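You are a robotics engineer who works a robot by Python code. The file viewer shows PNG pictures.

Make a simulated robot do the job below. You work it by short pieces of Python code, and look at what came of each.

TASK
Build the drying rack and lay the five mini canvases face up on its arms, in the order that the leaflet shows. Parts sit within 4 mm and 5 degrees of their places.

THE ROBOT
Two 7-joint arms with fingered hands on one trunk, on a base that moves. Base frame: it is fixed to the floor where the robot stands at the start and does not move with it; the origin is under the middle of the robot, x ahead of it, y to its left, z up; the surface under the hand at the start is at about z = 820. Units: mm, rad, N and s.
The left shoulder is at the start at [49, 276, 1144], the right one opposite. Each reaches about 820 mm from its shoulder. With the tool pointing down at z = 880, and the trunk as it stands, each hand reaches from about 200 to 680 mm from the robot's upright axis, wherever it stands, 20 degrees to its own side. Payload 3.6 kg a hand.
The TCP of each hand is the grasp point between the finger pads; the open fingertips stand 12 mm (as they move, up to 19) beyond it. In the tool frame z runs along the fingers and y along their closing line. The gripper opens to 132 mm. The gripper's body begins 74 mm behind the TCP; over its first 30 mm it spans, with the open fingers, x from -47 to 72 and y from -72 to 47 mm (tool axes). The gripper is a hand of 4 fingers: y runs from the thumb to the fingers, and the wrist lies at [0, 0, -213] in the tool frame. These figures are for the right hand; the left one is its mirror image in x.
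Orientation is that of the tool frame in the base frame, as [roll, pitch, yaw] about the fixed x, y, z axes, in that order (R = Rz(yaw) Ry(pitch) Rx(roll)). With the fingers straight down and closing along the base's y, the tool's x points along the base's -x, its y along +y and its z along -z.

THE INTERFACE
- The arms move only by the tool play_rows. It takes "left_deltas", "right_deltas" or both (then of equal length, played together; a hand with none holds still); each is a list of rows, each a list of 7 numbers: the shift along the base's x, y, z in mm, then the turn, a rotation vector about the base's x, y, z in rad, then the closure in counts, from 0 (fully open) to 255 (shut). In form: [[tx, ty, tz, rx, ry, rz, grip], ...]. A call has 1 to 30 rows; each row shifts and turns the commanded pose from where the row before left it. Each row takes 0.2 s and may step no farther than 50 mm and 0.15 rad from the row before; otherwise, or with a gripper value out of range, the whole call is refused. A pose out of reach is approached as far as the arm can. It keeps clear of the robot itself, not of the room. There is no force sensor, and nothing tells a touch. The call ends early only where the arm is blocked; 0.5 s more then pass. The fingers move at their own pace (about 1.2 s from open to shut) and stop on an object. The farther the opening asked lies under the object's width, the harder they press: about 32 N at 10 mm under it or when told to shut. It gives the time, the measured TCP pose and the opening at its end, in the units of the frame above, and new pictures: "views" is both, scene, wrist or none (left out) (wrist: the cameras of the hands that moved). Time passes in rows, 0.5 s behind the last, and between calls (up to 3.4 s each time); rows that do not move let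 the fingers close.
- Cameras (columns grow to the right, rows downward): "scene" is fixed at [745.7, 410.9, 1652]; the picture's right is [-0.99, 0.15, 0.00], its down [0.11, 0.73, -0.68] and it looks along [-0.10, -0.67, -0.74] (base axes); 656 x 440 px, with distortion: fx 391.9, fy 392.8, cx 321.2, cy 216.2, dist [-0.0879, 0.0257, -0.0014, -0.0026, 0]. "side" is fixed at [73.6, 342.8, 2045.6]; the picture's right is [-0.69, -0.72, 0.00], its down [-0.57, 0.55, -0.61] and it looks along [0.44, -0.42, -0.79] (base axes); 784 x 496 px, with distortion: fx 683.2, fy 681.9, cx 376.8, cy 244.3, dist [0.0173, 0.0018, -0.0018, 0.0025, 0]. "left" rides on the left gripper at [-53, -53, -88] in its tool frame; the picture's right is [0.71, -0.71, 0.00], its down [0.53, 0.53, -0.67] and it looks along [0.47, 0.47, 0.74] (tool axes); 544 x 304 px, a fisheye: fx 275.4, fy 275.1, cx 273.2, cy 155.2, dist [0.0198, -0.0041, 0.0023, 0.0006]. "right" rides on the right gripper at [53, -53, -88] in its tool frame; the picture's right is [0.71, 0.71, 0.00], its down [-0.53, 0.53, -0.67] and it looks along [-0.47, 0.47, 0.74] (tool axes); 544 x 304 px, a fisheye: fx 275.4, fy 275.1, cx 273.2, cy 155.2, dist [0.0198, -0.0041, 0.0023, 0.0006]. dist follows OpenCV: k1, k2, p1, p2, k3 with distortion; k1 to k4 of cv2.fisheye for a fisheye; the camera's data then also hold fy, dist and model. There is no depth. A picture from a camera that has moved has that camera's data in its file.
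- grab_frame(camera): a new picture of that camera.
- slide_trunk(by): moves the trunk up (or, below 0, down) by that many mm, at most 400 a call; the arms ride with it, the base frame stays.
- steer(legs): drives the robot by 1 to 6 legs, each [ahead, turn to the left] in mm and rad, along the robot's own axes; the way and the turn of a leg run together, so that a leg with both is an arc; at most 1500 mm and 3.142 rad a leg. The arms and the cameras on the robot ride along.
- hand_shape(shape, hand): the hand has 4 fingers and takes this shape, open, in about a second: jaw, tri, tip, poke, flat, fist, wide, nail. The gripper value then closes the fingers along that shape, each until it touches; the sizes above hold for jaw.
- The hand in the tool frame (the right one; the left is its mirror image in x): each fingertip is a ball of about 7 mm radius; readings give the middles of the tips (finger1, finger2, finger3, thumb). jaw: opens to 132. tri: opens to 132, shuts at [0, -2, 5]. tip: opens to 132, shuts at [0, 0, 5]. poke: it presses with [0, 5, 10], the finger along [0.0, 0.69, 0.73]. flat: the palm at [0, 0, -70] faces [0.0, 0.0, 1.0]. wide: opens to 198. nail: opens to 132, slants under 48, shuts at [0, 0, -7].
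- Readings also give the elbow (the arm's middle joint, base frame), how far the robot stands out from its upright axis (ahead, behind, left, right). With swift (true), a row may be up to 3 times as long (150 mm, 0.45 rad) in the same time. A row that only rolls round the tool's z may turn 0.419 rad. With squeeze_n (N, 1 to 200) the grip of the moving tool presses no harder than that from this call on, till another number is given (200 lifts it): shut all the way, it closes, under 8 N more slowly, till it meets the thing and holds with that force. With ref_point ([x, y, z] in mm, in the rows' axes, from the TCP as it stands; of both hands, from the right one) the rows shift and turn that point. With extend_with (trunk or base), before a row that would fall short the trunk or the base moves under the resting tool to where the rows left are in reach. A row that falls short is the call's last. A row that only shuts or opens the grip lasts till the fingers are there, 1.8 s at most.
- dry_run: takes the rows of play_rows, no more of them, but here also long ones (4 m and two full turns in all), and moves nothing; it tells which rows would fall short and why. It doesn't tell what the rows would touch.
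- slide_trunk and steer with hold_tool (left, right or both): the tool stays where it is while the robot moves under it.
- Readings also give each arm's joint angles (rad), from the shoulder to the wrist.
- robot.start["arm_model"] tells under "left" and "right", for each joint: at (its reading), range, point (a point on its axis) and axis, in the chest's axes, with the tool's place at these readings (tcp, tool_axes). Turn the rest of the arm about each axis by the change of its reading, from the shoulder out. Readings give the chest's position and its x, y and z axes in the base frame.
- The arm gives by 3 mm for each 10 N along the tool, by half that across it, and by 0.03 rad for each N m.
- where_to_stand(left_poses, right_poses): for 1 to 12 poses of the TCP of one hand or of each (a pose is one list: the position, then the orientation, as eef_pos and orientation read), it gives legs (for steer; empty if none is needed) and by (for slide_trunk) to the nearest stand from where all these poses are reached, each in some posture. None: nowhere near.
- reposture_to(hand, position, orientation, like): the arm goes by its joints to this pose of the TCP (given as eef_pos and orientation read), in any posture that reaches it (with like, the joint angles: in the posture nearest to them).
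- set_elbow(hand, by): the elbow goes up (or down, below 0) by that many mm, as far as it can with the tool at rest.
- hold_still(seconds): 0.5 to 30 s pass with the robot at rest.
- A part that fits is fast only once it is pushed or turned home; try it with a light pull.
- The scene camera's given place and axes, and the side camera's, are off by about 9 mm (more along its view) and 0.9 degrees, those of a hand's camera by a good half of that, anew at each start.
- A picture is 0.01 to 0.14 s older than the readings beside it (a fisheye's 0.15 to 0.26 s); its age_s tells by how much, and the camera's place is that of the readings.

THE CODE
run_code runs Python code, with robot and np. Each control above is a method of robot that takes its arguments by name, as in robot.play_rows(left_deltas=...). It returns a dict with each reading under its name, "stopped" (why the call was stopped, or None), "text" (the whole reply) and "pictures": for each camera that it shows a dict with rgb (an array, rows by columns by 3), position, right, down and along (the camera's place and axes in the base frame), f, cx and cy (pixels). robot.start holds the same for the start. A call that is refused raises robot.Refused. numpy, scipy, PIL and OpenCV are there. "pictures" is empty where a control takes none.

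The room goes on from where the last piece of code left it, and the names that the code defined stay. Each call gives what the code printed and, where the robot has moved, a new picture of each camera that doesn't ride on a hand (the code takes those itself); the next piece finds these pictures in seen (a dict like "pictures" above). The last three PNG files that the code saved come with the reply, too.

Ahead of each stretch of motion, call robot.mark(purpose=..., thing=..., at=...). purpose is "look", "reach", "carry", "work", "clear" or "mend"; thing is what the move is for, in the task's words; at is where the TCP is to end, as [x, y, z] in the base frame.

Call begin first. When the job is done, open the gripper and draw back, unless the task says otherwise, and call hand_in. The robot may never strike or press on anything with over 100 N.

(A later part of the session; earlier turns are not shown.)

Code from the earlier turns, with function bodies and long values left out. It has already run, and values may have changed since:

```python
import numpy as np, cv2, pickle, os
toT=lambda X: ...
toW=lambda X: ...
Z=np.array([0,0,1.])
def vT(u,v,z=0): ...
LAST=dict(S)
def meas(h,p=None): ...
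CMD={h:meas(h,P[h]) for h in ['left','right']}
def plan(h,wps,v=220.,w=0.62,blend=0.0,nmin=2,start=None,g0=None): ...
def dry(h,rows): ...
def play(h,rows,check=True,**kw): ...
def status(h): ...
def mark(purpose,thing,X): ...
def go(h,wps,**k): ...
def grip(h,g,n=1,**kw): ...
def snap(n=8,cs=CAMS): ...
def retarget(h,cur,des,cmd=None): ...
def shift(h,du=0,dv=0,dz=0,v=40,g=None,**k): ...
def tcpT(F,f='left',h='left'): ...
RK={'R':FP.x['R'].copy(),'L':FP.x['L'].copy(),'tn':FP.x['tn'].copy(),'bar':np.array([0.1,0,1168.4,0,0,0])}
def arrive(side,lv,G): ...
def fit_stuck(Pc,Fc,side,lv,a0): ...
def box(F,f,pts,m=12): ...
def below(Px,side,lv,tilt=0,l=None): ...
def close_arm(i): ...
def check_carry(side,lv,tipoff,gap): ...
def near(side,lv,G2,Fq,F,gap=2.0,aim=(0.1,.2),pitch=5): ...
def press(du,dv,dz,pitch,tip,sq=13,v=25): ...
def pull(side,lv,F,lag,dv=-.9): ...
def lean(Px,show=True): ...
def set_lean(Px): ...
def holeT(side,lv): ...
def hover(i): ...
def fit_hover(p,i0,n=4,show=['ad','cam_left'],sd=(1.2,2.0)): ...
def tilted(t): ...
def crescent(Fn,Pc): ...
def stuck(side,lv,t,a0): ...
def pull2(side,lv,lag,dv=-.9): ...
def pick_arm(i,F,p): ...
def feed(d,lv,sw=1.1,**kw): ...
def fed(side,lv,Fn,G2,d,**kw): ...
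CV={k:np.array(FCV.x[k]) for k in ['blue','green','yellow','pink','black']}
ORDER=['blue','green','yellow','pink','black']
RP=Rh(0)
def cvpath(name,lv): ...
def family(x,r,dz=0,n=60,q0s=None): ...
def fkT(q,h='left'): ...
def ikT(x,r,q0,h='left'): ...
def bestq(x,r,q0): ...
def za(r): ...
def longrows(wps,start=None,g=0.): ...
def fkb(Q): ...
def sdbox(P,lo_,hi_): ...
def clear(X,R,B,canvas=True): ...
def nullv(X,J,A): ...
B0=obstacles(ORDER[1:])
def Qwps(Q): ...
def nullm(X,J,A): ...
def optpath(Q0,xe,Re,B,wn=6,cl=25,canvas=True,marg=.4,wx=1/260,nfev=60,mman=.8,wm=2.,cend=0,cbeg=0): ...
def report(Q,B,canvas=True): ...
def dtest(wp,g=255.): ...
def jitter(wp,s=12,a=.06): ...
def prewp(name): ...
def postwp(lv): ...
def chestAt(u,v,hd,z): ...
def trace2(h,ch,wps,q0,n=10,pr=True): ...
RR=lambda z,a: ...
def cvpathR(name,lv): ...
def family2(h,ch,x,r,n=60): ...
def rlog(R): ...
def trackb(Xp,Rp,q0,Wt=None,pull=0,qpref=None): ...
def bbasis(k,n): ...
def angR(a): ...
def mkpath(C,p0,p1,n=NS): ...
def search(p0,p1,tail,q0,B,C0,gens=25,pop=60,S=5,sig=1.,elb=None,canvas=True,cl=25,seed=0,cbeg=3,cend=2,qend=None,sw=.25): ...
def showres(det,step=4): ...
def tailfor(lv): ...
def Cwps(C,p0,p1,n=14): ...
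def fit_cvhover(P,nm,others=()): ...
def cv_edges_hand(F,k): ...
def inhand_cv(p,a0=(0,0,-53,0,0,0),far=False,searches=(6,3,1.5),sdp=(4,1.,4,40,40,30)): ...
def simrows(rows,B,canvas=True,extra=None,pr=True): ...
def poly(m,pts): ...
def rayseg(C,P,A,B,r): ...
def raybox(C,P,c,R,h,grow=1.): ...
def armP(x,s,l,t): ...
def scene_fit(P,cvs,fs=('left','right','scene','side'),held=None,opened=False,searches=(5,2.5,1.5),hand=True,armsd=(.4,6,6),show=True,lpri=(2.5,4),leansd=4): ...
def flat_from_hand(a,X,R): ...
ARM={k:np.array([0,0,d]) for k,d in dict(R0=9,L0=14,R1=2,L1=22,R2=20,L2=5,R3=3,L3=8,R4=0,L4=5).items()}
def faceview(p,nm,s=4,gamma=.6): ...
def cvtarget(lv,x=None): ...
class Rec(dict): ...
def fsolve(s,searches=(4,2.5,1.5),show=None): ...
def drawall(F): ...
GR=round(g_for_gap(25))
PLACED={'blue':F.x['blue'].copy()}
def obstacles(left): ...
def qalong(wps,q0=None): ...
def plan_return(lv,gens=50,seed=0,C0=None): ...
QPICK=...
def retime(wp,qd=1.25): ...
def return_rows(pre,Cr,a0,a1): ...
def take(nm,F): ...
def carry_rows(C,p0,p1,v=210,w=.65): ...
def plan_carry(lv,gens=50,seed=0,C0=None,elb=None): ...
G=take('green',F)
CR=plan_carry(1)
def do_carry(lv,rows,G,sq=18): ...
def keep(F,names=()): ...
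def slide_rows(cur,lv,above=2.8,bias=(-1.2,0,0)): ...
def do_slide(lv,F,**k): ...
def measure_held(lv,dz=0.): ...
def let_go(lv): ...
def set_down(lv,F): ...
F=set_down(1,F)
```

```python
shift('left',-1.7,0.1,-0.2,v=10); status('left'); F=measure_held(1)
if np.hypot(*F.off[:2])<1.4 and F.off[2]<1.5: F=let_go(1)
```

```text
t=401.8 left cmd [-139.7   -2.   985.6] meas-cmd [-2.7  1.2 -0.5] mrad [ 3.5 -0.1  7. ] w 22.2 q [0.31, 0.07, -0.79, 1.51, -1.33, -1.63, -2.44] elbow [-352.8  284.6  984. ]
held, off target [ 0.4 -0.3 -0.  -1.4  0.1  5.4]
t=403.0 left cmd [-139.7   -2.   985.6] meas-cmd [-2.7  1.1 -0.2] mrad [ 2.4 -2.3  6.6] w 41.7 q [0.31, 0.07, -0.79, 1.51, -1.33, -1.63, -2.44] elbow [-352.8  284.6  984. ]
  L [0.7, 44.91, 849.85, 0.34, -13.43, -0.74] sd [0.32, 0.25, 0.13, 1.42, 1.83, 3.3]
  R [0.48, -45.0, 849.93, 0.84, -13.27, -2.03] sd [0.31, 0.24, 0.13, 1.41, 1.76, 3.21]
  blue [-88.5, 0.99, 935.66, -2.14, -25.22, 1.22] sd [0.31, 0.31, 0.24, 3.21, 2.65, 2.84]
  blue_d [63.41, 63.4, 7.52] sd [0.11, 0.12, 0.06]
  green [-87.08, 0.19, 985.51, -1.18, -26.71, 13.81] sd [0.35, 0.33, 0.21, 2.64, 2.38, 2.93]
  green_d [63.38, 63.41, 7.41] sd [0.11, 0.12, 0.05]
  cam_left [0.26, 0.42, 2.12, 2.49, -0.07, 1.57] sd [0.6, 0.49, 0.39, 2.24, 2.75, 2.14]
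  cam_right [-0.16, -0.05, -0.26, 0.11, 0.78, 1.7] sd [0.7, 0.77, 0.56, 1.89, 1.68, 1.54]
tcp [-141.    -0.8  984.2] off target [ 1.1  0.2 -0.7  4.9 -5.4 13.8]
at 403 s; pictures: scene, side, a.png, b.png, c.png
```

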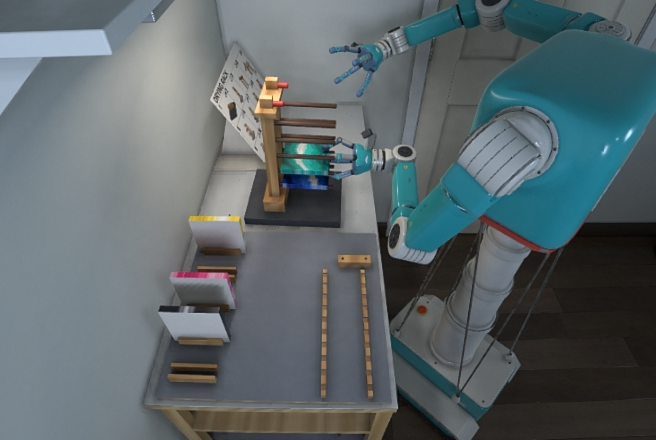

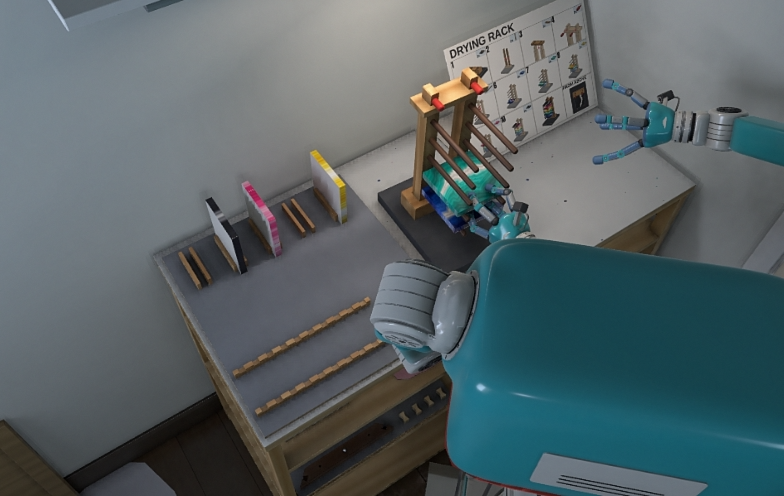

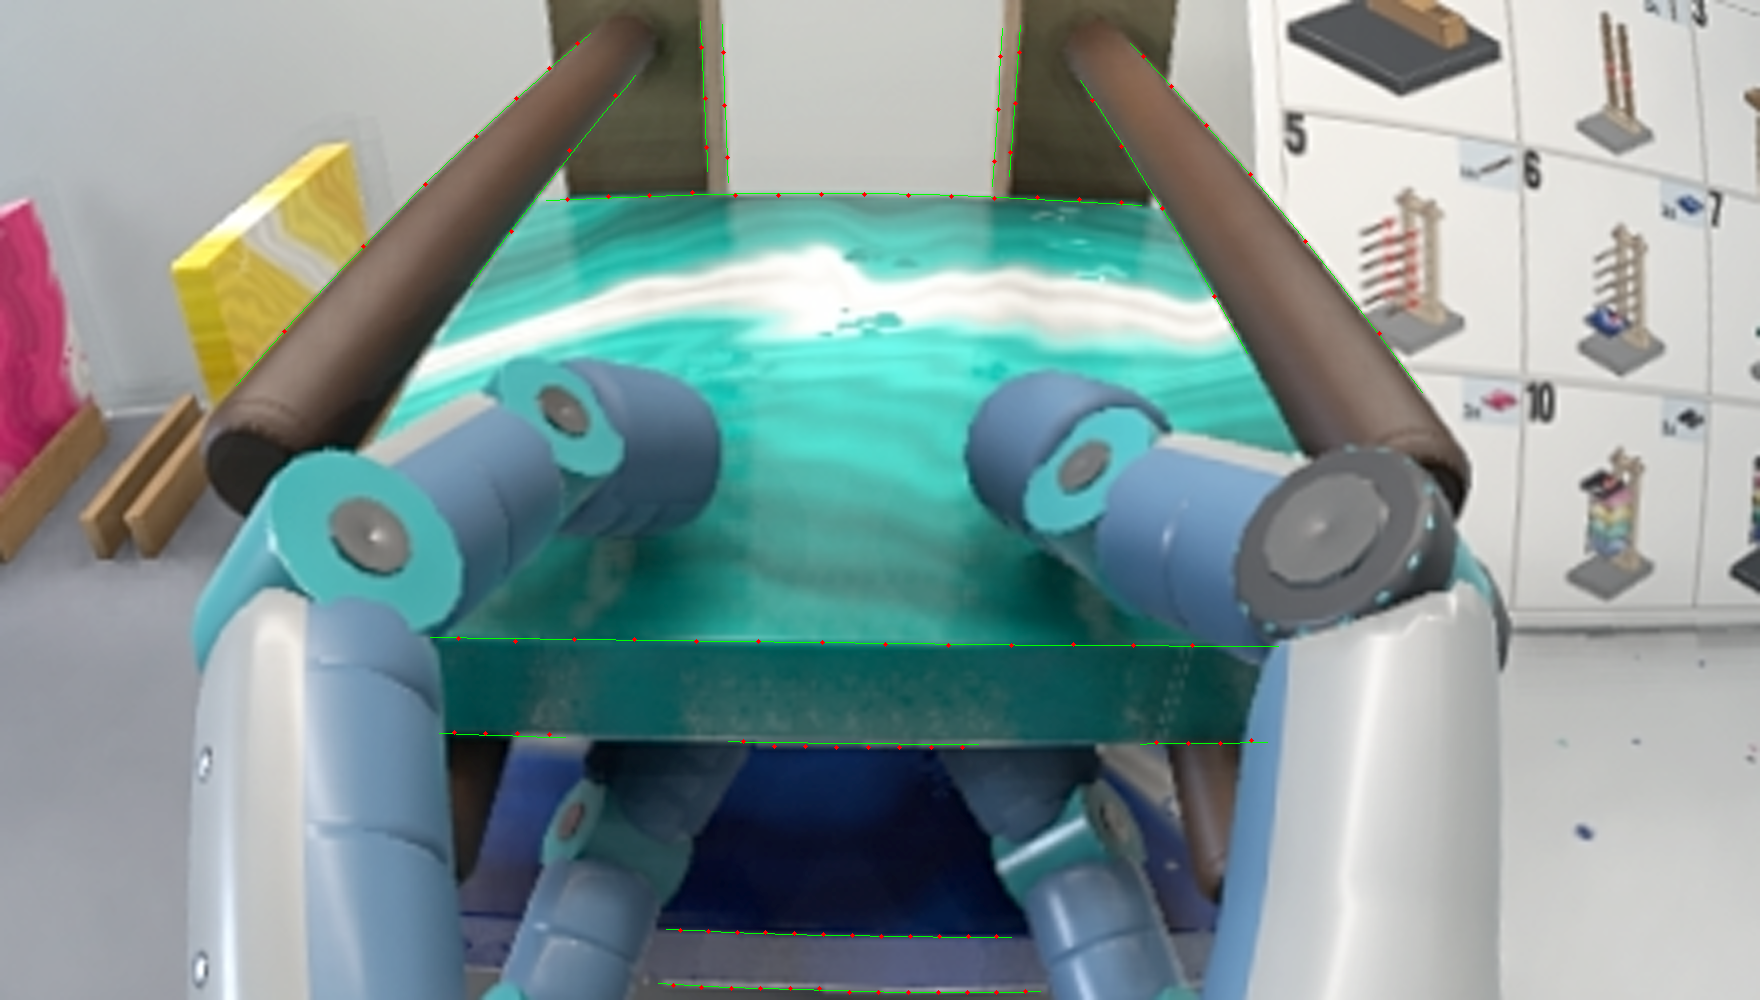

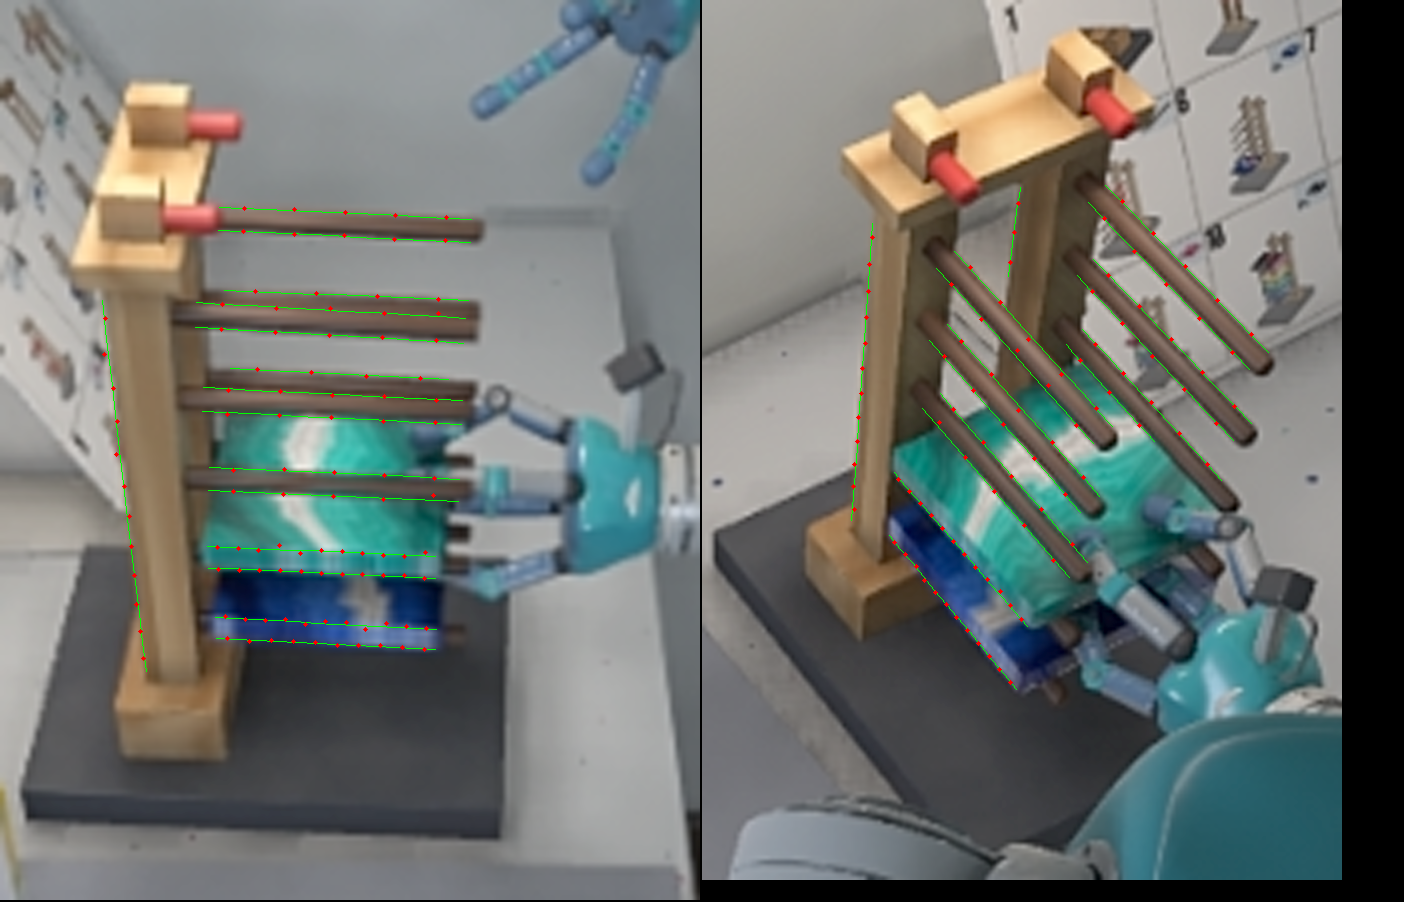

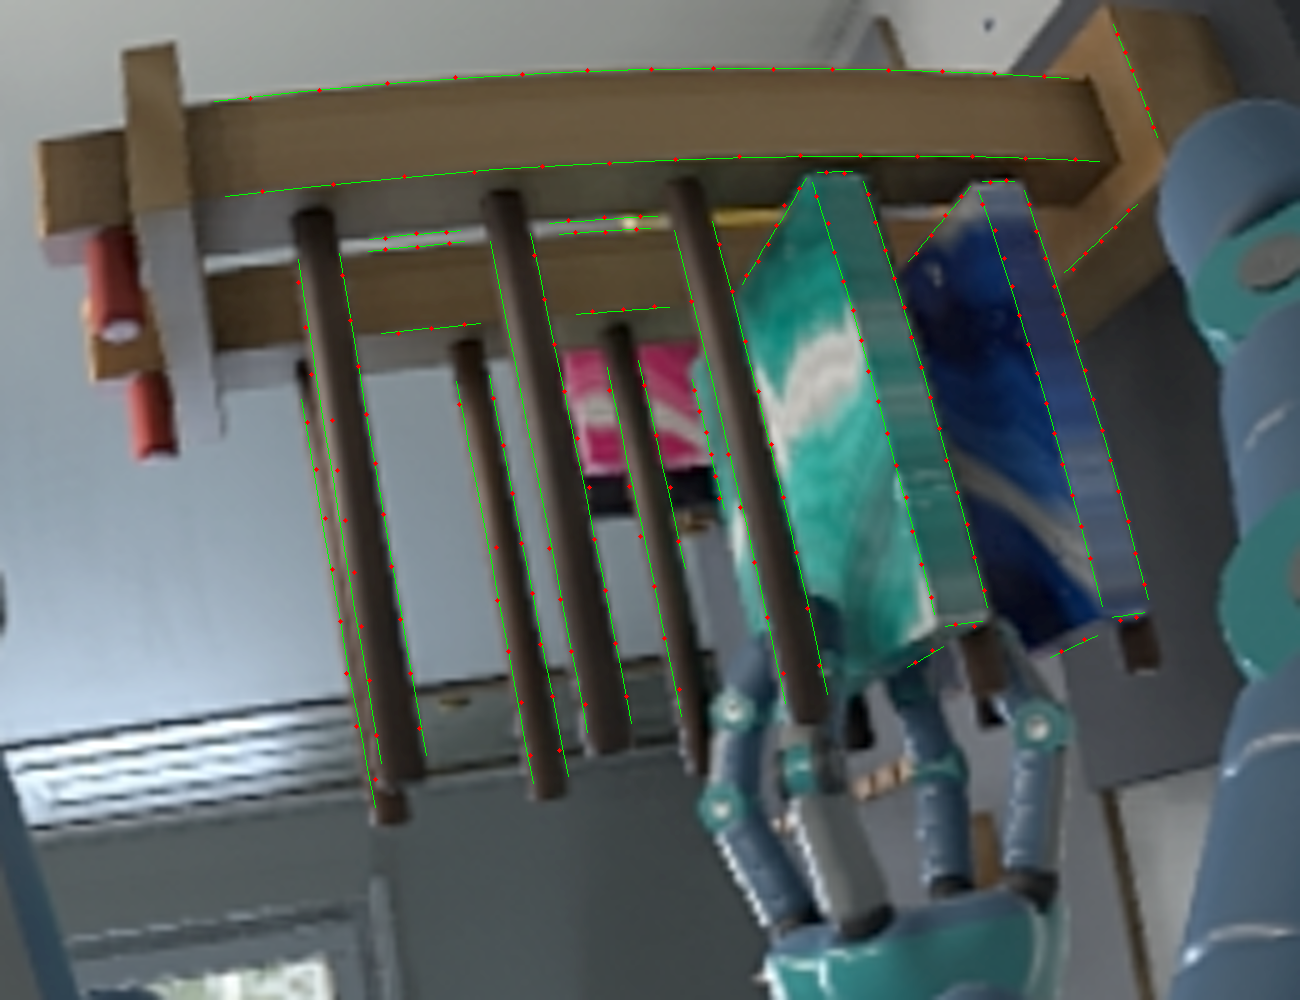

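```python
keep(F,['green'])
c=CV['yellow']; C0=np.array([[-150,170,990,1.3,-1.5,0],[-70,240,975,.4,-1.2,-.3],[10,245,985,.1,-.8,-.3],[90,225,1015,0,-.2,-.1]])
RET=plan_return(1,gens=70,C0=C0); rows=return_rows(*RET[:4]); _=simrows(rows,RET[4],canvas=False); print(dry('left',rows))
```

```text
4.35337634001068
c0 [3.3] c1 [[1.  1.  1.1 1.1 1.1]] minman [0.4 0.4 0.4 0.4 0.3] margin [0.3 0.3 0.3 0.3 0.3] elbow end [[-112.0, 376.0, 1255.0], [-113.0, 375.0, 1245.0], [-110.0, 372.0, 1272.0], [-111.0, 375.0, 1267.0], [-114.0, 376.0, 1244.0]]
0 [0.07, 0.22, -0.89, 1.86, -1.4, -1.68, -2.51] tcp [-188.0, 85.0, 988.0] z [1.0, -0.0, -0.0] a [0.0, 0.0, 1.0] clr 14 man 1.97
5 [-0.0, 0.7, -0.87, 2.09, -1.15, -1.26, -2.31] tcp [-131.0, 114.0, 984.0] z [0.9, -0.43, -0.01] a [0.01, -0.01, 1.0] clr 24 man 1.58
10 [0.01, 1.15, -0.79, 2.12, -0.93, -0.8, -2.07] tcp [-78.0, 140.0, 984.0] z [0.68, -0.71, -0.15] a [0.08, -0.14, 0.99] clr 46 man 1.05
15 [0.07, 1.42, -0.72, 1.99, -0.93, -0.3, -1.86] tcp [-31.0, 162.0, 989.0] z [0.45, -0.82, -0.35] a [0.08, -0.36, 0.93] clr 61 man 0.54
20 [0.16, 1.5, -0.64, 1.81, -0.97, 0.18, -1.79] tcp [8.0, 178.0, 998.0] z [0.27, -0.8, -0.54] a [0.04, -0.55, 0.83] clr 42 man 0.48
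25 [0.4, 1.52, -0.75, 1.64, -1.05, 0.52, -1.72] tcp [40.0, 190.0, 1008.0] z [0.16, -0.7, -0.7] a [0.02, -0.71, 0.71] clr 31 man 0.84
30 [0.62, 1.47, -0.84, 1.49, -1.18, 0.81, -1.62] tcp [66.0, 199.0, 1015.0] z [0.1, -0.56, -0.83] a [0.02, -0.83, 0.56] clr 33 man 1.22
35 [0.8, 1.39, -0.93, 1.33, -1.33, 1.05, -1.56] tcp [88.0, 205.0, 1017.0] z [0.07, -0.39, -0.92] a [0.03, -0.92, 0.39] clr 35 man 1.51
40 [0.97, 1.25, -1.04, 1.11, -1.48, 1.28, -1.56] tcp [110.0, 210.0, 1008.0] z [0.03, -0.17, -0.98] a [0.04, -0.98, 0.17] clr 26 man 1.65
43 [1.09, 1.1, -1.13, 0.86, -1.57, 1.41, -1.61] tcp [124.0, 213.0, 996.0] z [0.0, 0.0, -1.0] a [0.04, -1.0, 0.0] clr 14 man 1.49
1 [-144.0, -2.0, 986.0] q [0.31, 0.07, -0.79, 1.51, -1.33, -1.62, -2.43] clr -48 man 2.17
3 [-174.0, 1.0, 986.0] q [0.27, 0.04, -0.84, 1.54, -1.37, -1.67, -2.45] clr -18 man 2.12
5 [-188.0, 53.0, 987.0] q [0.14, 0.15, -0.89, 1.76, -1.39, -1.68, -2.51] clr -4 man 2.04
7 [-168.0, 95.0, 986.0] q [0.04, 0.39, -0.9, 1.96, -1.32, -1.54, -2.45] clr 10 man 1.88
9 [-132.0, 114.0, 984.0] q [-0.0, 0.69, -0.86, 2.09, -1.15, -1.27, -2.32] clr 24 man 1.59
11 [-96.0, 132.0, 984.0] q [-0.01, 1.01, -0.81, 2.14, -0.98, -0.97, -2.16] clr 42 man 1.23
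13 [-60.0, 149.0, 986.0] q [0.03, 1.28, -0.76, 2.09, -0.9, -0.61, -1.99] clr 49 man 0.86
15 [-23.0, 165.0, 991.0] q [0.08, 1.45, -0.69, 1.96, -0.93, -0.2, -1.84] clr 64 man 0.46
17 [15.0, 181.0, 1000.0] q [0.23, 1.52, -0.69, 1.78, -0.94, 0.23, -1.81] clr 40 man 0.52
19 [52.0, 194.0, 1011.0] q [0.54, 1.52, -0.85, 1.57, -1.08, 0.64, -1.68] clr 30 man 1.0
21 [85.0, 204.0, 1016.0] q [0.8, 1.41, -0.97, 1.36, -1.29, 1.0, -1.57] clr 34 man 1.47
23 [111.0, 210.0, 1007.0] q [1.01, 1.24, -1.09, 1.09, -1.46, 1.27, -1.56] clr 25 man 1.65
25 [124.0, 213.0, 987.0] q [1.09, 1.09, -1.17, 0.85, -1.55, 1.38, -1.62] clr 5 man 1.46
rows 26 max step 34.6 0.137 end q [1.09, 1.08, -1.17, 0.84, -1.55, 1.38, -1.62] elbow [-112.  371. 1251.] min margin 0.32 max joint step per row 0.23
every row is in reach
at 403 s; pictures: scene, side
```

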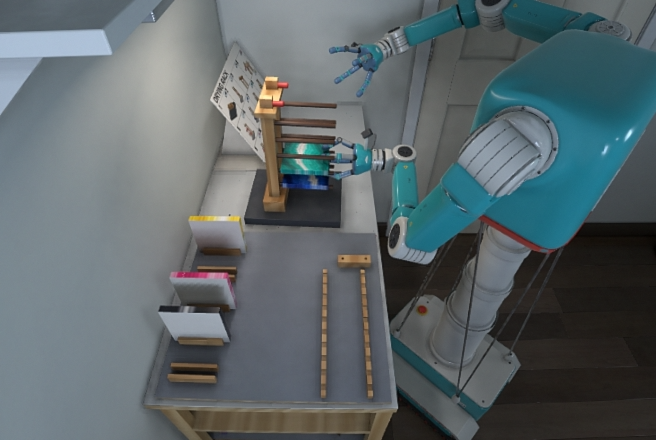

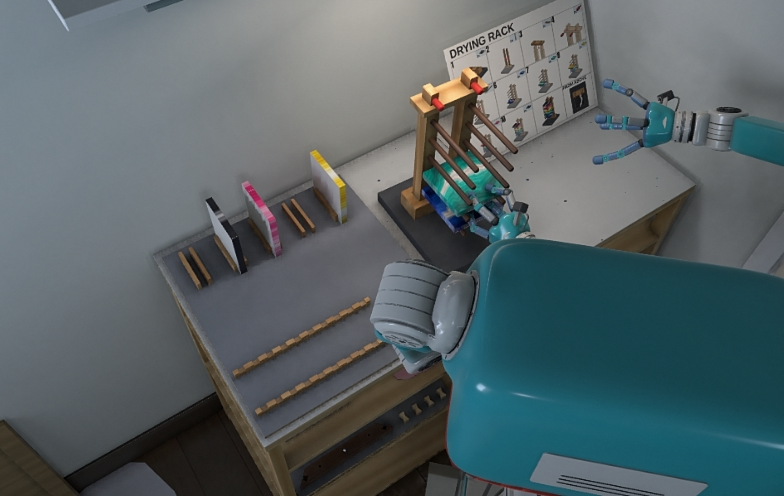

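```python
def plan_return(lv,gens=70,seed=0,C0=None,v1=110):
    nm=ORDER[lv+1]; c=CV[nm]; X0,R0=CMD['left']; x0=toT(X0); ub=-187.
    pre=[(toW([x0[0]-22,x0[1],x0[2]-.4]),R0,GR,80),(toW([ub+3,x0[1]+2,x0[2]]),R0,GR,110),(toW([ub-1,x0[1]+25,x0[2]+1]),RP,GR,150),(toW([ub-1,75,x0[2]+2]),RP,GR,200),(toW([ub+8,v1,x0[2]+2]),RP,GR,220)]
    a0=np.array([ub+8,v1,x0[2]+2,np.pi/2,-np.pi/2,0]); a1=np.array([c[0]+2.5,c[1],996,.041,0,0]); q0_=qalong(pre)
    B=obstacles(ORDER[lv+1:]); B2=B+[([-160,0,850],[20,80,1130])]
    Cr,f,det=search(a0,a1,None,q0_,B2,C0,gens=gens,canvas=False,cl=32,cbeg=8,cend=13,qend=QPICK[nm],seed=seed); print(f); showres(det,11)
    return pre,Cr,a0,a1,B
RET=plan_return(1,C0=RET[1]+[0,30,0,0,0,0]); rows=return_rows(*RET[:4]); Qq,cl_=simrows(rows,RET[4],canvas=False); t=dry('left',rows); print(t)
assert 'every row' in t and cl_[14:-6].min()>18
def do_return(nm,rows):
    mark('reach',nm+' canvas',toW(np.r_[CV[nm][:2],947.5])); play('left',rows); status('left')
    P=snap(8); F=scene_fit(P,{k:(p,[2,2,1,8,8,15]) for k,p in PLACED.items()},fs=('right','scene','side'),opened=True,show=False); print({k:(F.x[k]-PLACED[k]).round(1).tolist() for k in PLACED},F.x['L'][4].round(1),F.x['R'][4].round(1))
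    return fit_cvhover(P,nm)
F=do_return('yellow',rows)
```

```text
4.273134390797478
c0 [3.2] c1 [[1.  1.  1.1 1.1 1. ]] minman [0.4 0.3 0.4 0.4 0.3] margin [0.3 0.3 0.3 0.3 0.3] elbow end [[-112.0, 375.0, 1255.0], [-113.0, 375.0, 1244.0], [-110.0, 372.0, 1270.0], [-111.0, 374.0, 1267.0], [-113.0, 376.0, 1247.0]]
0 [0.03, 0.29, -0.88, 1.93, -1.38, -1.67, -2.5] tcp [-179.0, 110.0, 988.0] z [1.0, -0.0, -0.0] a [0.0, 0.0, 1.0] clr 11 man 1.9
11 [-0.02, 1.33, -0.73, 2.11, -0.89, -0.61, -1.98] tcp [-58.0, 165.0, 987.0] z [0.6, -0.76, -0.25] a [0.09, -0.24, 0.97] clr 60 man 0.8
22 [0.29, 1.55, -0.7, 1.72, -0.99, 0.37, -1.76] tcp [27.0, 193.0, 1006.0] z [0.21, -0.74, -0.64] a [0.03, -0.65, 0.76] clr 34 man 0.64
33 [0.72, 1.44, -0.89, 1.41, -1.26, 0.95, -1.58] tcp [80.0, 206.0, 1020.0] z [0.08, -0.47, -0.88] a [0.03, -0.88, 0.47] clr 38 man 1.39
43 [1.09, 1.1, -1.13, 0.86, -1.57, 1.41, -1.62] tcp [125.0, 214.0, 996.0] z [0.0, 0.0, -1.0] a [0.04, -1.0, 0.0] clr 14 man 1.48
1 [-144.0, -2.0, 986.0] q [0.31, 0.07, -0.79, 1.51, -1.33, -1.62, -2.43] clr -48 man 2.17
3 [-175.0, 1.0, 986.0] q [0.27, 0.04, -0.84, 1.54, -1.37, -1.67, -2.45] clr -17 man 2.12
5 [-187.0, 56.0, 987.0] q [0.13, 0.15, -0.89, 1.77, -1.39, -1.68, -2.51] clr -4 man 2.04
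7 [-168.0, 115.0, 987.0] q [0.0, 0.38, -0.88, 1.99, -1.33, -1.58, -2.47] clr 29 man 1.84
9 [-135.0, 132.0, 985.0] q [-0.04, 0.68, -0.85, 2.12, -1.16, -1.32, -2.34] clr 40 man 1.56
11 [-100.0, 148.0, 985.0] q [-0.05, 1.0, -0.79, 2.17, -0.99, -1.03, -2.19] clr 59 man 1.22
13 [-64.0, 162.0, 987.0] q [-0.03, 1.28, -0.74, 2.13, -0.89, -0.68, -2.02] clr 63 man 0.87
15 [-27.0, 176.0, 992.0] q [0.03, 1.47, -0.68, 2.0, -0.91, -0.27, -1.86] clr 70 man 0.49
17 [10.0, 188.0, 1001.0] q [0.18, 1.54, -0.67, 1.82, -0.92, 0.17, -1.82] clr 42 man 0.46
19 [49.0, 199.0, 1013.0] q [0.51, 1.54, -0.84, 1.61, -1.06, 0.6, -1.69] clr 32 man 0.93
21 [84.0, 206.0, 1019.0] q [0.79, 1.43, -0.96, 1.37, -1.27, 0.98, -1.57] clr 37 man 1.44
23 [111.0, 211.0, 1008.0] q [1.0, 1.25, -1.09, 1.1, -1.45, 1.26, -1.56] clr 26 man 1.64
25 [125.0, 214.0, 988.0] q [1.09, 1.09, -1.17, 0.84, -1.54, 1.38, -1.62] clr 6 man 1.45
rows 26 max step 38.0 0.138 end q [1.09, 1.08, -1.17, 0.84, -1.55, 1.38, -1.63] elbow [-112.  371. 1251.] min margin 0.32 max joint step per row 0.24
every row is in reach
t=408.6 left cmd [124.9 213.8 984. ] meas-cmd [-2.5  1.1 -1.6] mrad [-2.3 -0.3  4.2] w 57.0 q [1.08, 1.1, -1.17, 0.87, -1.55, 1.38, -1.6] elbow [-110.6  380.2 1254.3]
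{'blue': [-0.1, -0.0, -0.1, -0.8, -5.3, -2.9], 'green': [-0.1, 0.1, 0.3, 4.9, -0.0, 4.7]} -14.2 -13.9
  yellow [122.43, 213.81, 893.1, 2.74, 1.16, 42.07] sd [0.49, 0.49, 0.3, 3.8, 0.98, 3.03]
  dim [63.34, 7.64, 63.41] sd [0.14, 0.06, 0.15]
  cam_left [1.98, 1.15, -1.38, -0.95, -0.08, 0.85] sd [0.79, 0.76, 0.66, 3.47, 2.94, 2.64]
tcp from the top edge centre [-2.4  1.2 26.6] rot [-3.9 -0.7  2.4] tcp [120.1 214.7 983.1]
at 409 s; pictures: scene, side, a.png
```

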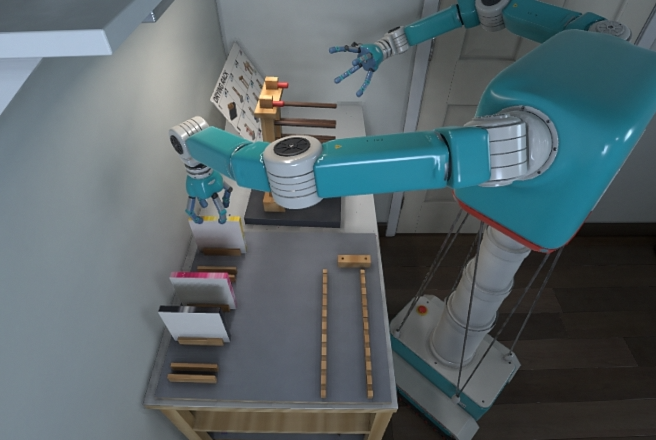

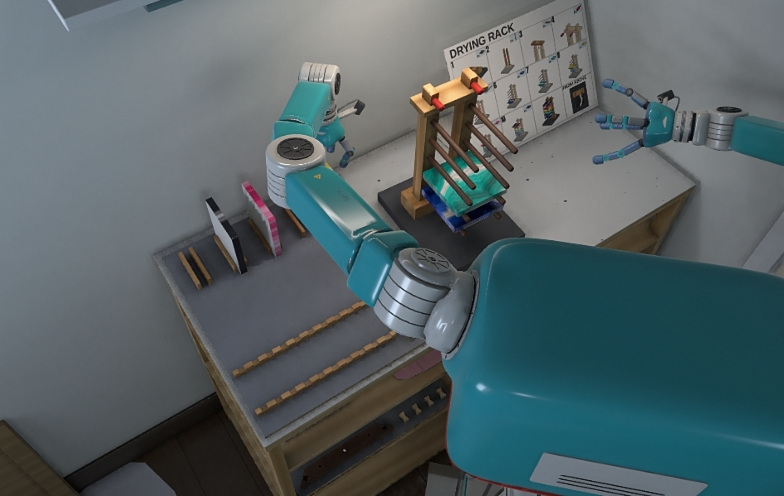

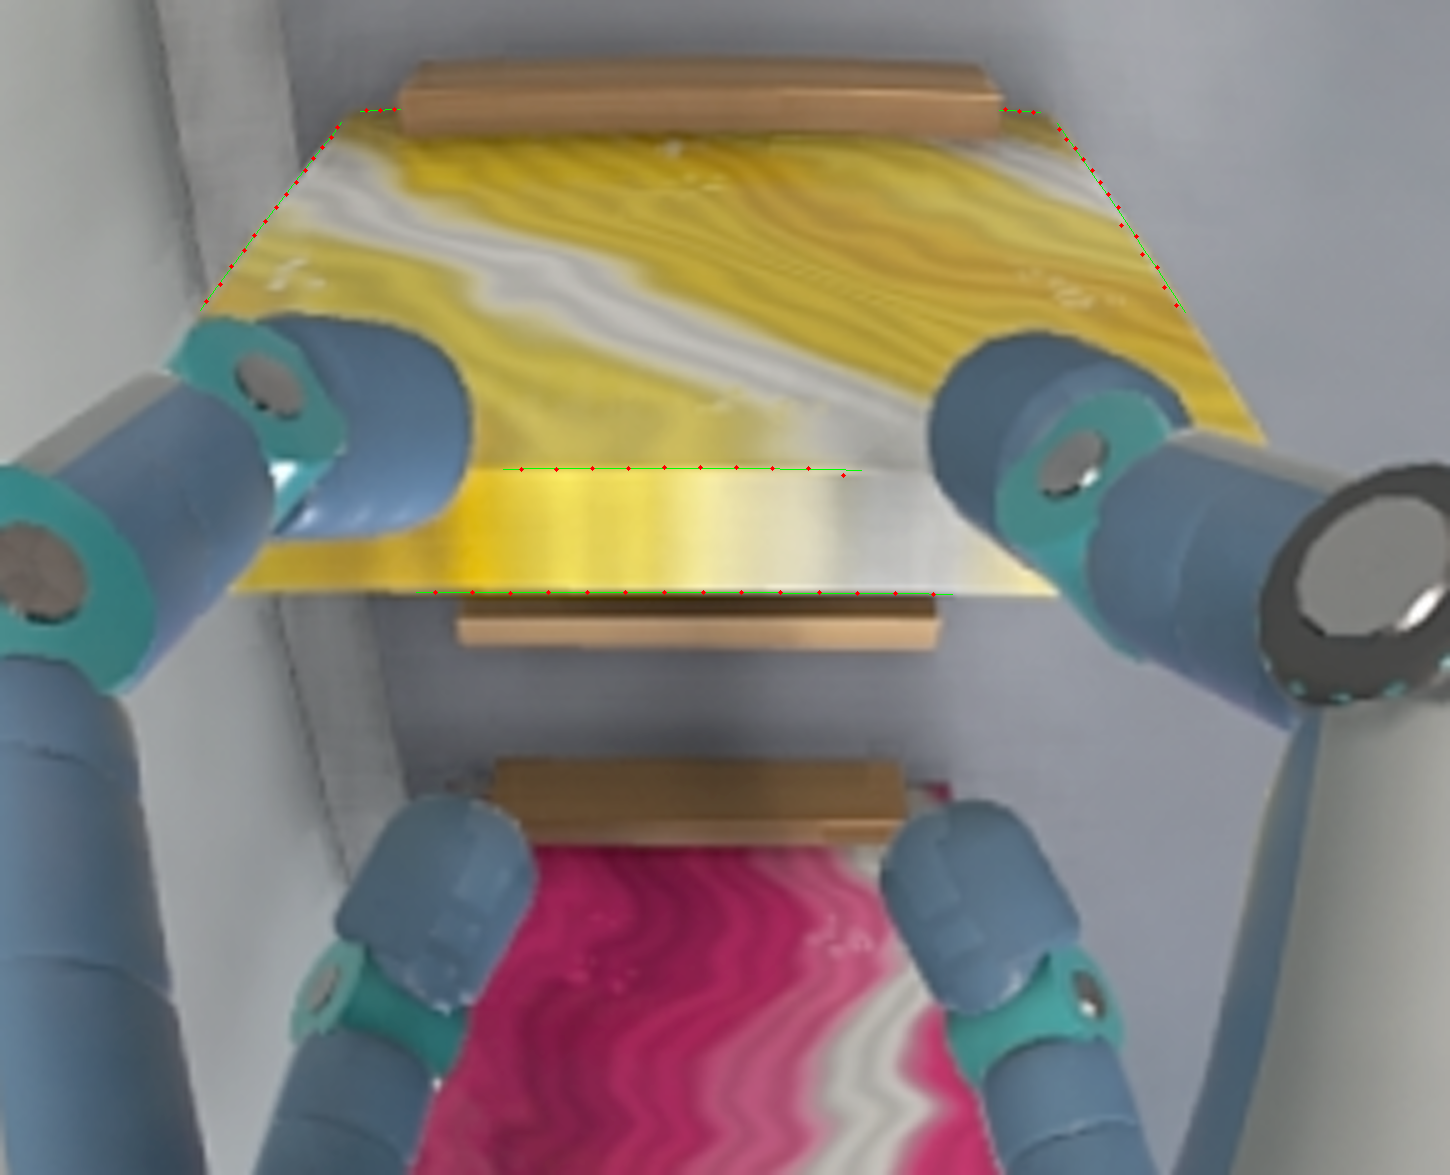

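```python
G=take('yellow',F)
CR=plan_carry(2,gens=60)
```

```text
t=409.7 left cmd [127.3 212.7 948.9] meas-cmd [-3.3  0.1 -1.6] mrad [-3.9  0.4  5.6] w 57.0 q [1.04, 1.03, -1.18, 0.78, -1.55, 1.32, -1.65] elbow [-114.   362.2 1235.2]
t=411.6 left cmd [127.3 212.7 948.9] meas-cmd [-3.1 -0.1 -1.4] mrad [-4.   0.2  5.7] w 24.0 q [1.04, 1.03, -1.18, 0.78, -1.55, 1.32, -1.65] elbow [-115.6  364.5 1234.2]
[[-18.0, -0.4, 6.5], [0.3, 19.3, 5.0], [18.7, -0.8, 5.5], [0.4, -19.7, 4.0]]
  cv [-0.15, 0.64, -55.12, 0.21, 2.03, -14.25] sd [0.13, 0.24, 0.35, 1.75, 1.78, 2.43]
  dim [63.3, 7.42, 63.24] sd [0.17, 0.07, 0.18]
  top edge centre [-0.   0.6  8.3]
4.8874158201084335
c0 [3.4] c1 [[1.3 1.8 1.4 1.4 1.3]] minman [0.4 0.5 0.4 0.3 0.3] margin [0.3 0.2 0.2 0.2 0.3] elbow end [[-387.0, 410.0, 973.0], [-423.0, 408.0, 969.0], [-346.0, 407.0, 982.0], [-351.0, 408.0, 980.0], [-393.0, 410.0, 972.0]]
0 [1.09, 1.08, -1.17, 0.83, -1.55, 1.39, -1.63] tcp [126.0, 213.0, 987.0] z [0.0, 0.0, -1.0] a [0.04, -1.0, 0.0] clr 6 man 1.42
11 [0.3, 1.57, -0.8, 1.65, -1.07, 0.28, -1.77] tcp [65.0, 237.0, 982.0] z [0.33, -0.65, -0.68] a [-0.01, -0.72, 0.69] clr 40 man 0.5
22 [-0.23, 1.27, -0.55, 2.07, -0.89, -0.7, -2.13] tcp [-28.0, 229.0, 973.0] z [0.75, -0.61, -0.24] a [0.04, -0.32, 0.95] clr 26 man 0.87
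33 [-0.21, 0.65, -0.72, 2.24, -1.2, -1.4, -2.47] tcp [-136.0, 199.0, 1000.0] z [0.98, -0.18, -0.05] a [0.03, -0.06, 1.0] clr 32 man 1.37
43 [-0.04, 0.27, -0.82, 2.16, -1.43, -1.62, -2.71] tcp [-184.0, 130.0, 1046.0] z [1.0, -0.0, -0.0] a [0.0, 0.0, 1.0] clr 7 man 1.52
1 [127.0, 213.0, 954.0] q [1.06, 1.02, -1.18, 0.75, -1.55, 1.33, -1.67] clr -21 man 1.28
3 [123.0, 214.0, 986.0] q [1.05, 1.13, -1.15, 0.91, -1.53, 1.34, -1.61] clr 5 man 1.51
5 [107.0, 222.0, 991.0] q [0.87, 1.33, -1.04, 1.23, -1.42, 1.08, -1.55] clr 15 man 1.56
7 [89.0, 230.0, 989.0] q [0.63, 1.49, -0.94, 1.46, -1.3, 0.73, -1.58] clr 30 man 1.13
9 [68.0, 236.0, 983.0] q [0.35, 1.57, -0.83, 1.63, -1.12, 0.33, -1.73] clr 41 man 0.56
11 [41.0, 239.0, 976.0] q [-0.02, 1.5, -0.55, 1.77, -0.98, 0.01, -1.91] clr 41 man 0.37
13 [8.0, 236.0, 972.0] q [-0.16, 1.42, -0.54, 1.93, -0.96, -0.37, -1.96] clr 32 man 0.56
15 [-31.0, 229.0, 974.0] q [-0.2, 1.28, -0.59, 2.08, -0.9, -0.75, -2.11] clr 25 man 0.9
17 [-74.0, 218.0, 980.0] q [-0.21, 1.05, -0.64, 2.19, -0.94, -1.08, -2.28] clr 26 man 1.16
19 [-122.0, 203.0, 994.0] q [-0.2, 0.75, -0.72, 2.24, -1.12, -1.37, -2.42] clr 30 man 1.34
21 [-172.0, 171.0, 1023.0] q [-0.12, 0.45, -0.82, 2.21, -1.36, -1.6, -2.58] clr 20 man 1.46
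23 [-184.0, 135.0, 1044.0] q [-0.03, 0.31, -0.84, 2.17, -1.41, -1.66, -2.69] clr 8 man 1.52
rows 24 max step 33.4 0.127 end q [-0.02, 0.3, -0.84, 2.16, -1.41, -1.66, -2.71] elbow [-376.  410.  975.] min margin 0.27 max joint step per row 0.21
every row is in reach
with the slide-in: every row is in reach
at 412 s; pictures: scene, side, a.png
```

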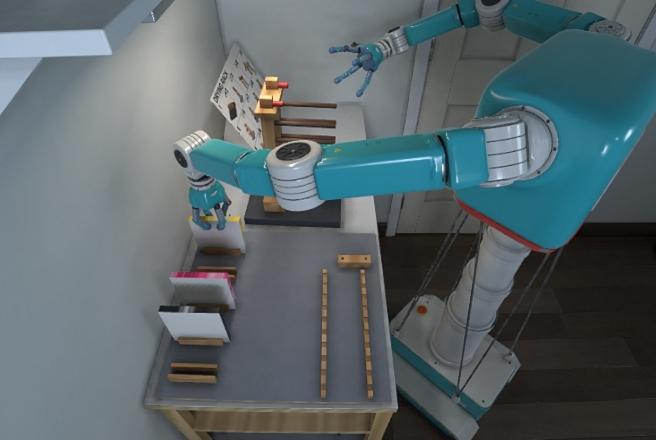

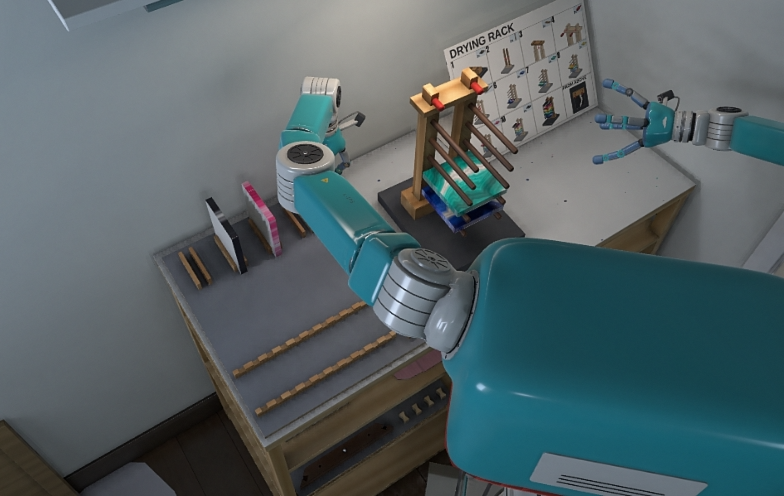

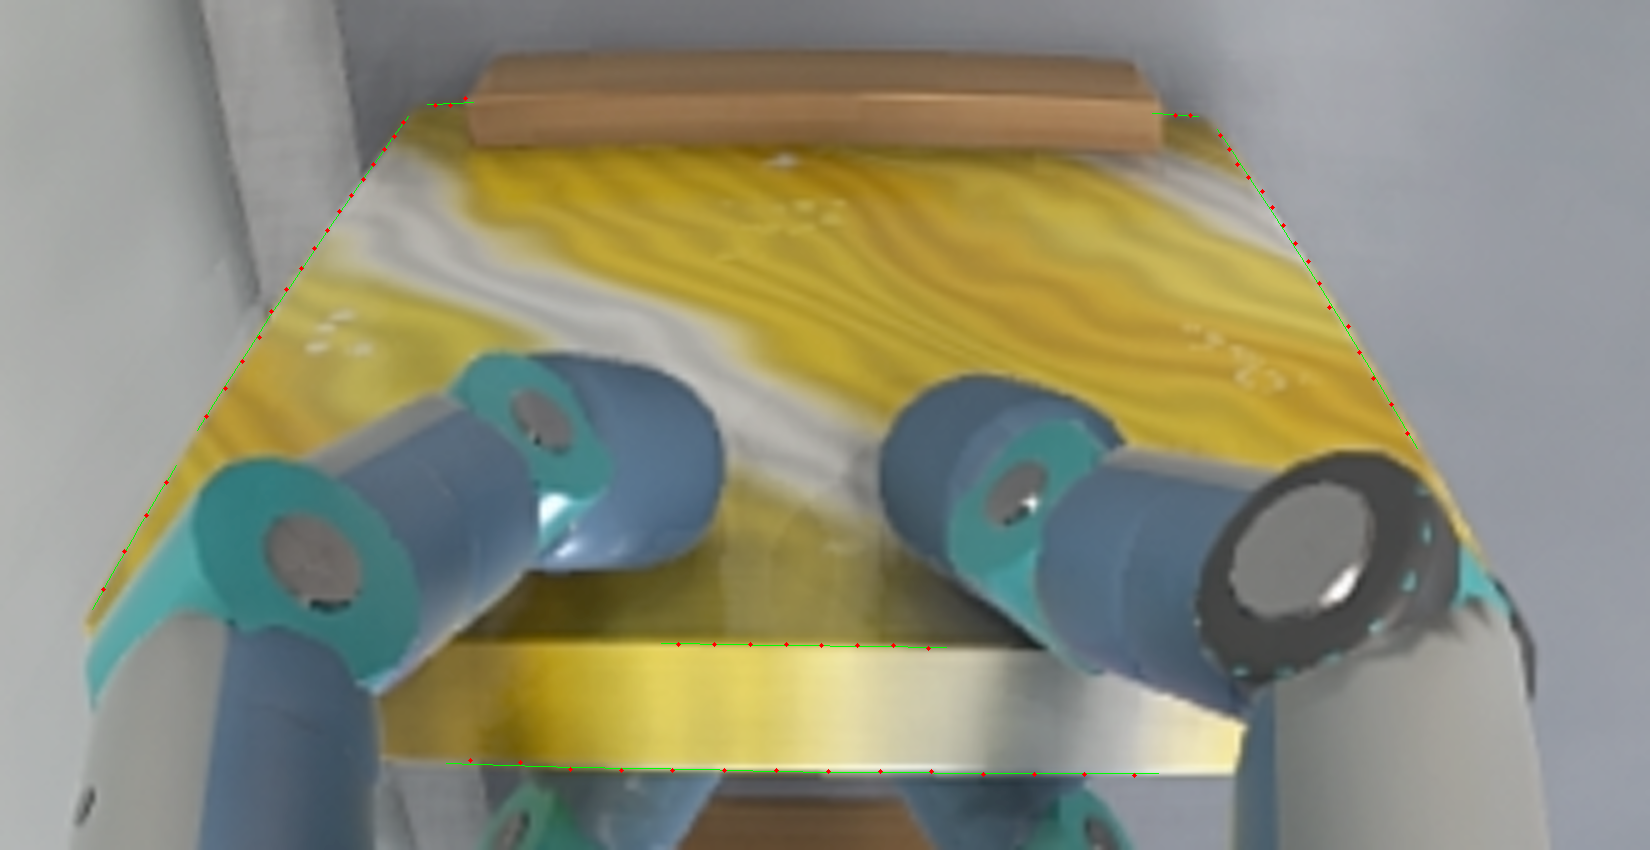

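```python
F=do_carry(2,[[0,0,0,0,0,0,255.]]+CR[0],G)
```

```text
t=417.1 left cmd [-184.   130.  1046.4] meas-cmd [-3.6 -0.5  0.4] mrad [-1.5  0.8  0.7] w 22.0 q [0.0, 0.31, -0.87, 2.17, -1.41, -1.69, -2.71] elbow [-368.8  407.8  977. ]
[[-13.6, -0.5, 4.6], [-0.2, 13.4, 3.5], [13.1, -0.3, 3.2], [-0.3, -14.2, 3.4]]
guess [-132.5  129.4 1046.1   12.8    1.    -1.4]
  L [0.57, 44.96, 849.84, 0.77, -13.66, 1.08] sd [0.32, 0.25, 0.13, 1.35, 1.8, 3.25]
  R [0.49, -44.99, 849.97, 0.73, -13.02, -0.62] sd [0.3, 0.25, 0.13, 1.32, 1.65, 3.27]
  blue [-88.31, 0.86, 935.58, -1.99, -26.07, 0.85] sd [0.28, 0.32, 0.29, 3.55, 2.89, 3.64]
  blue_d [63.38, 63.41, 7.44] sd [0.11, 0.12, 0.08]
  green [-86.95, 0.31, 985.53, -1.5, -27.03, 17.46] sd [0.25, 0.27, 0.19, 2.11, 2.01, 2.76]
  green_d [63.34, 63.41, 7.45] sd [0.1, 0.11, 0.06]
  yellow [-133.51, 129.41, 1046.49, -10.39, -8.73, 3.96] sd [0.28, 0.28, 0.26, 2.03, 2.02, 1.76]
  yellow_d [63.33, 63.3, 5.93] sd [0.15, 0.11, 0.05]
  cam_left [-0.58, 0.45, 1.35, -0.67, -3.36, 0.48] sd [0.45, 0.44, 0.36, 1.68, 1.59, 1.25]
  cam_right [-0.29, -0.37, -0.69, -1.06, 1.25, 1.45] sd [0.67, 0.75, 0.5, 1.79, 1.59, 1.41]
tcp [-186.7  130.4 1045.7]
at 417 s; pictures: scene, side, a.png, b.png, c.png
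```

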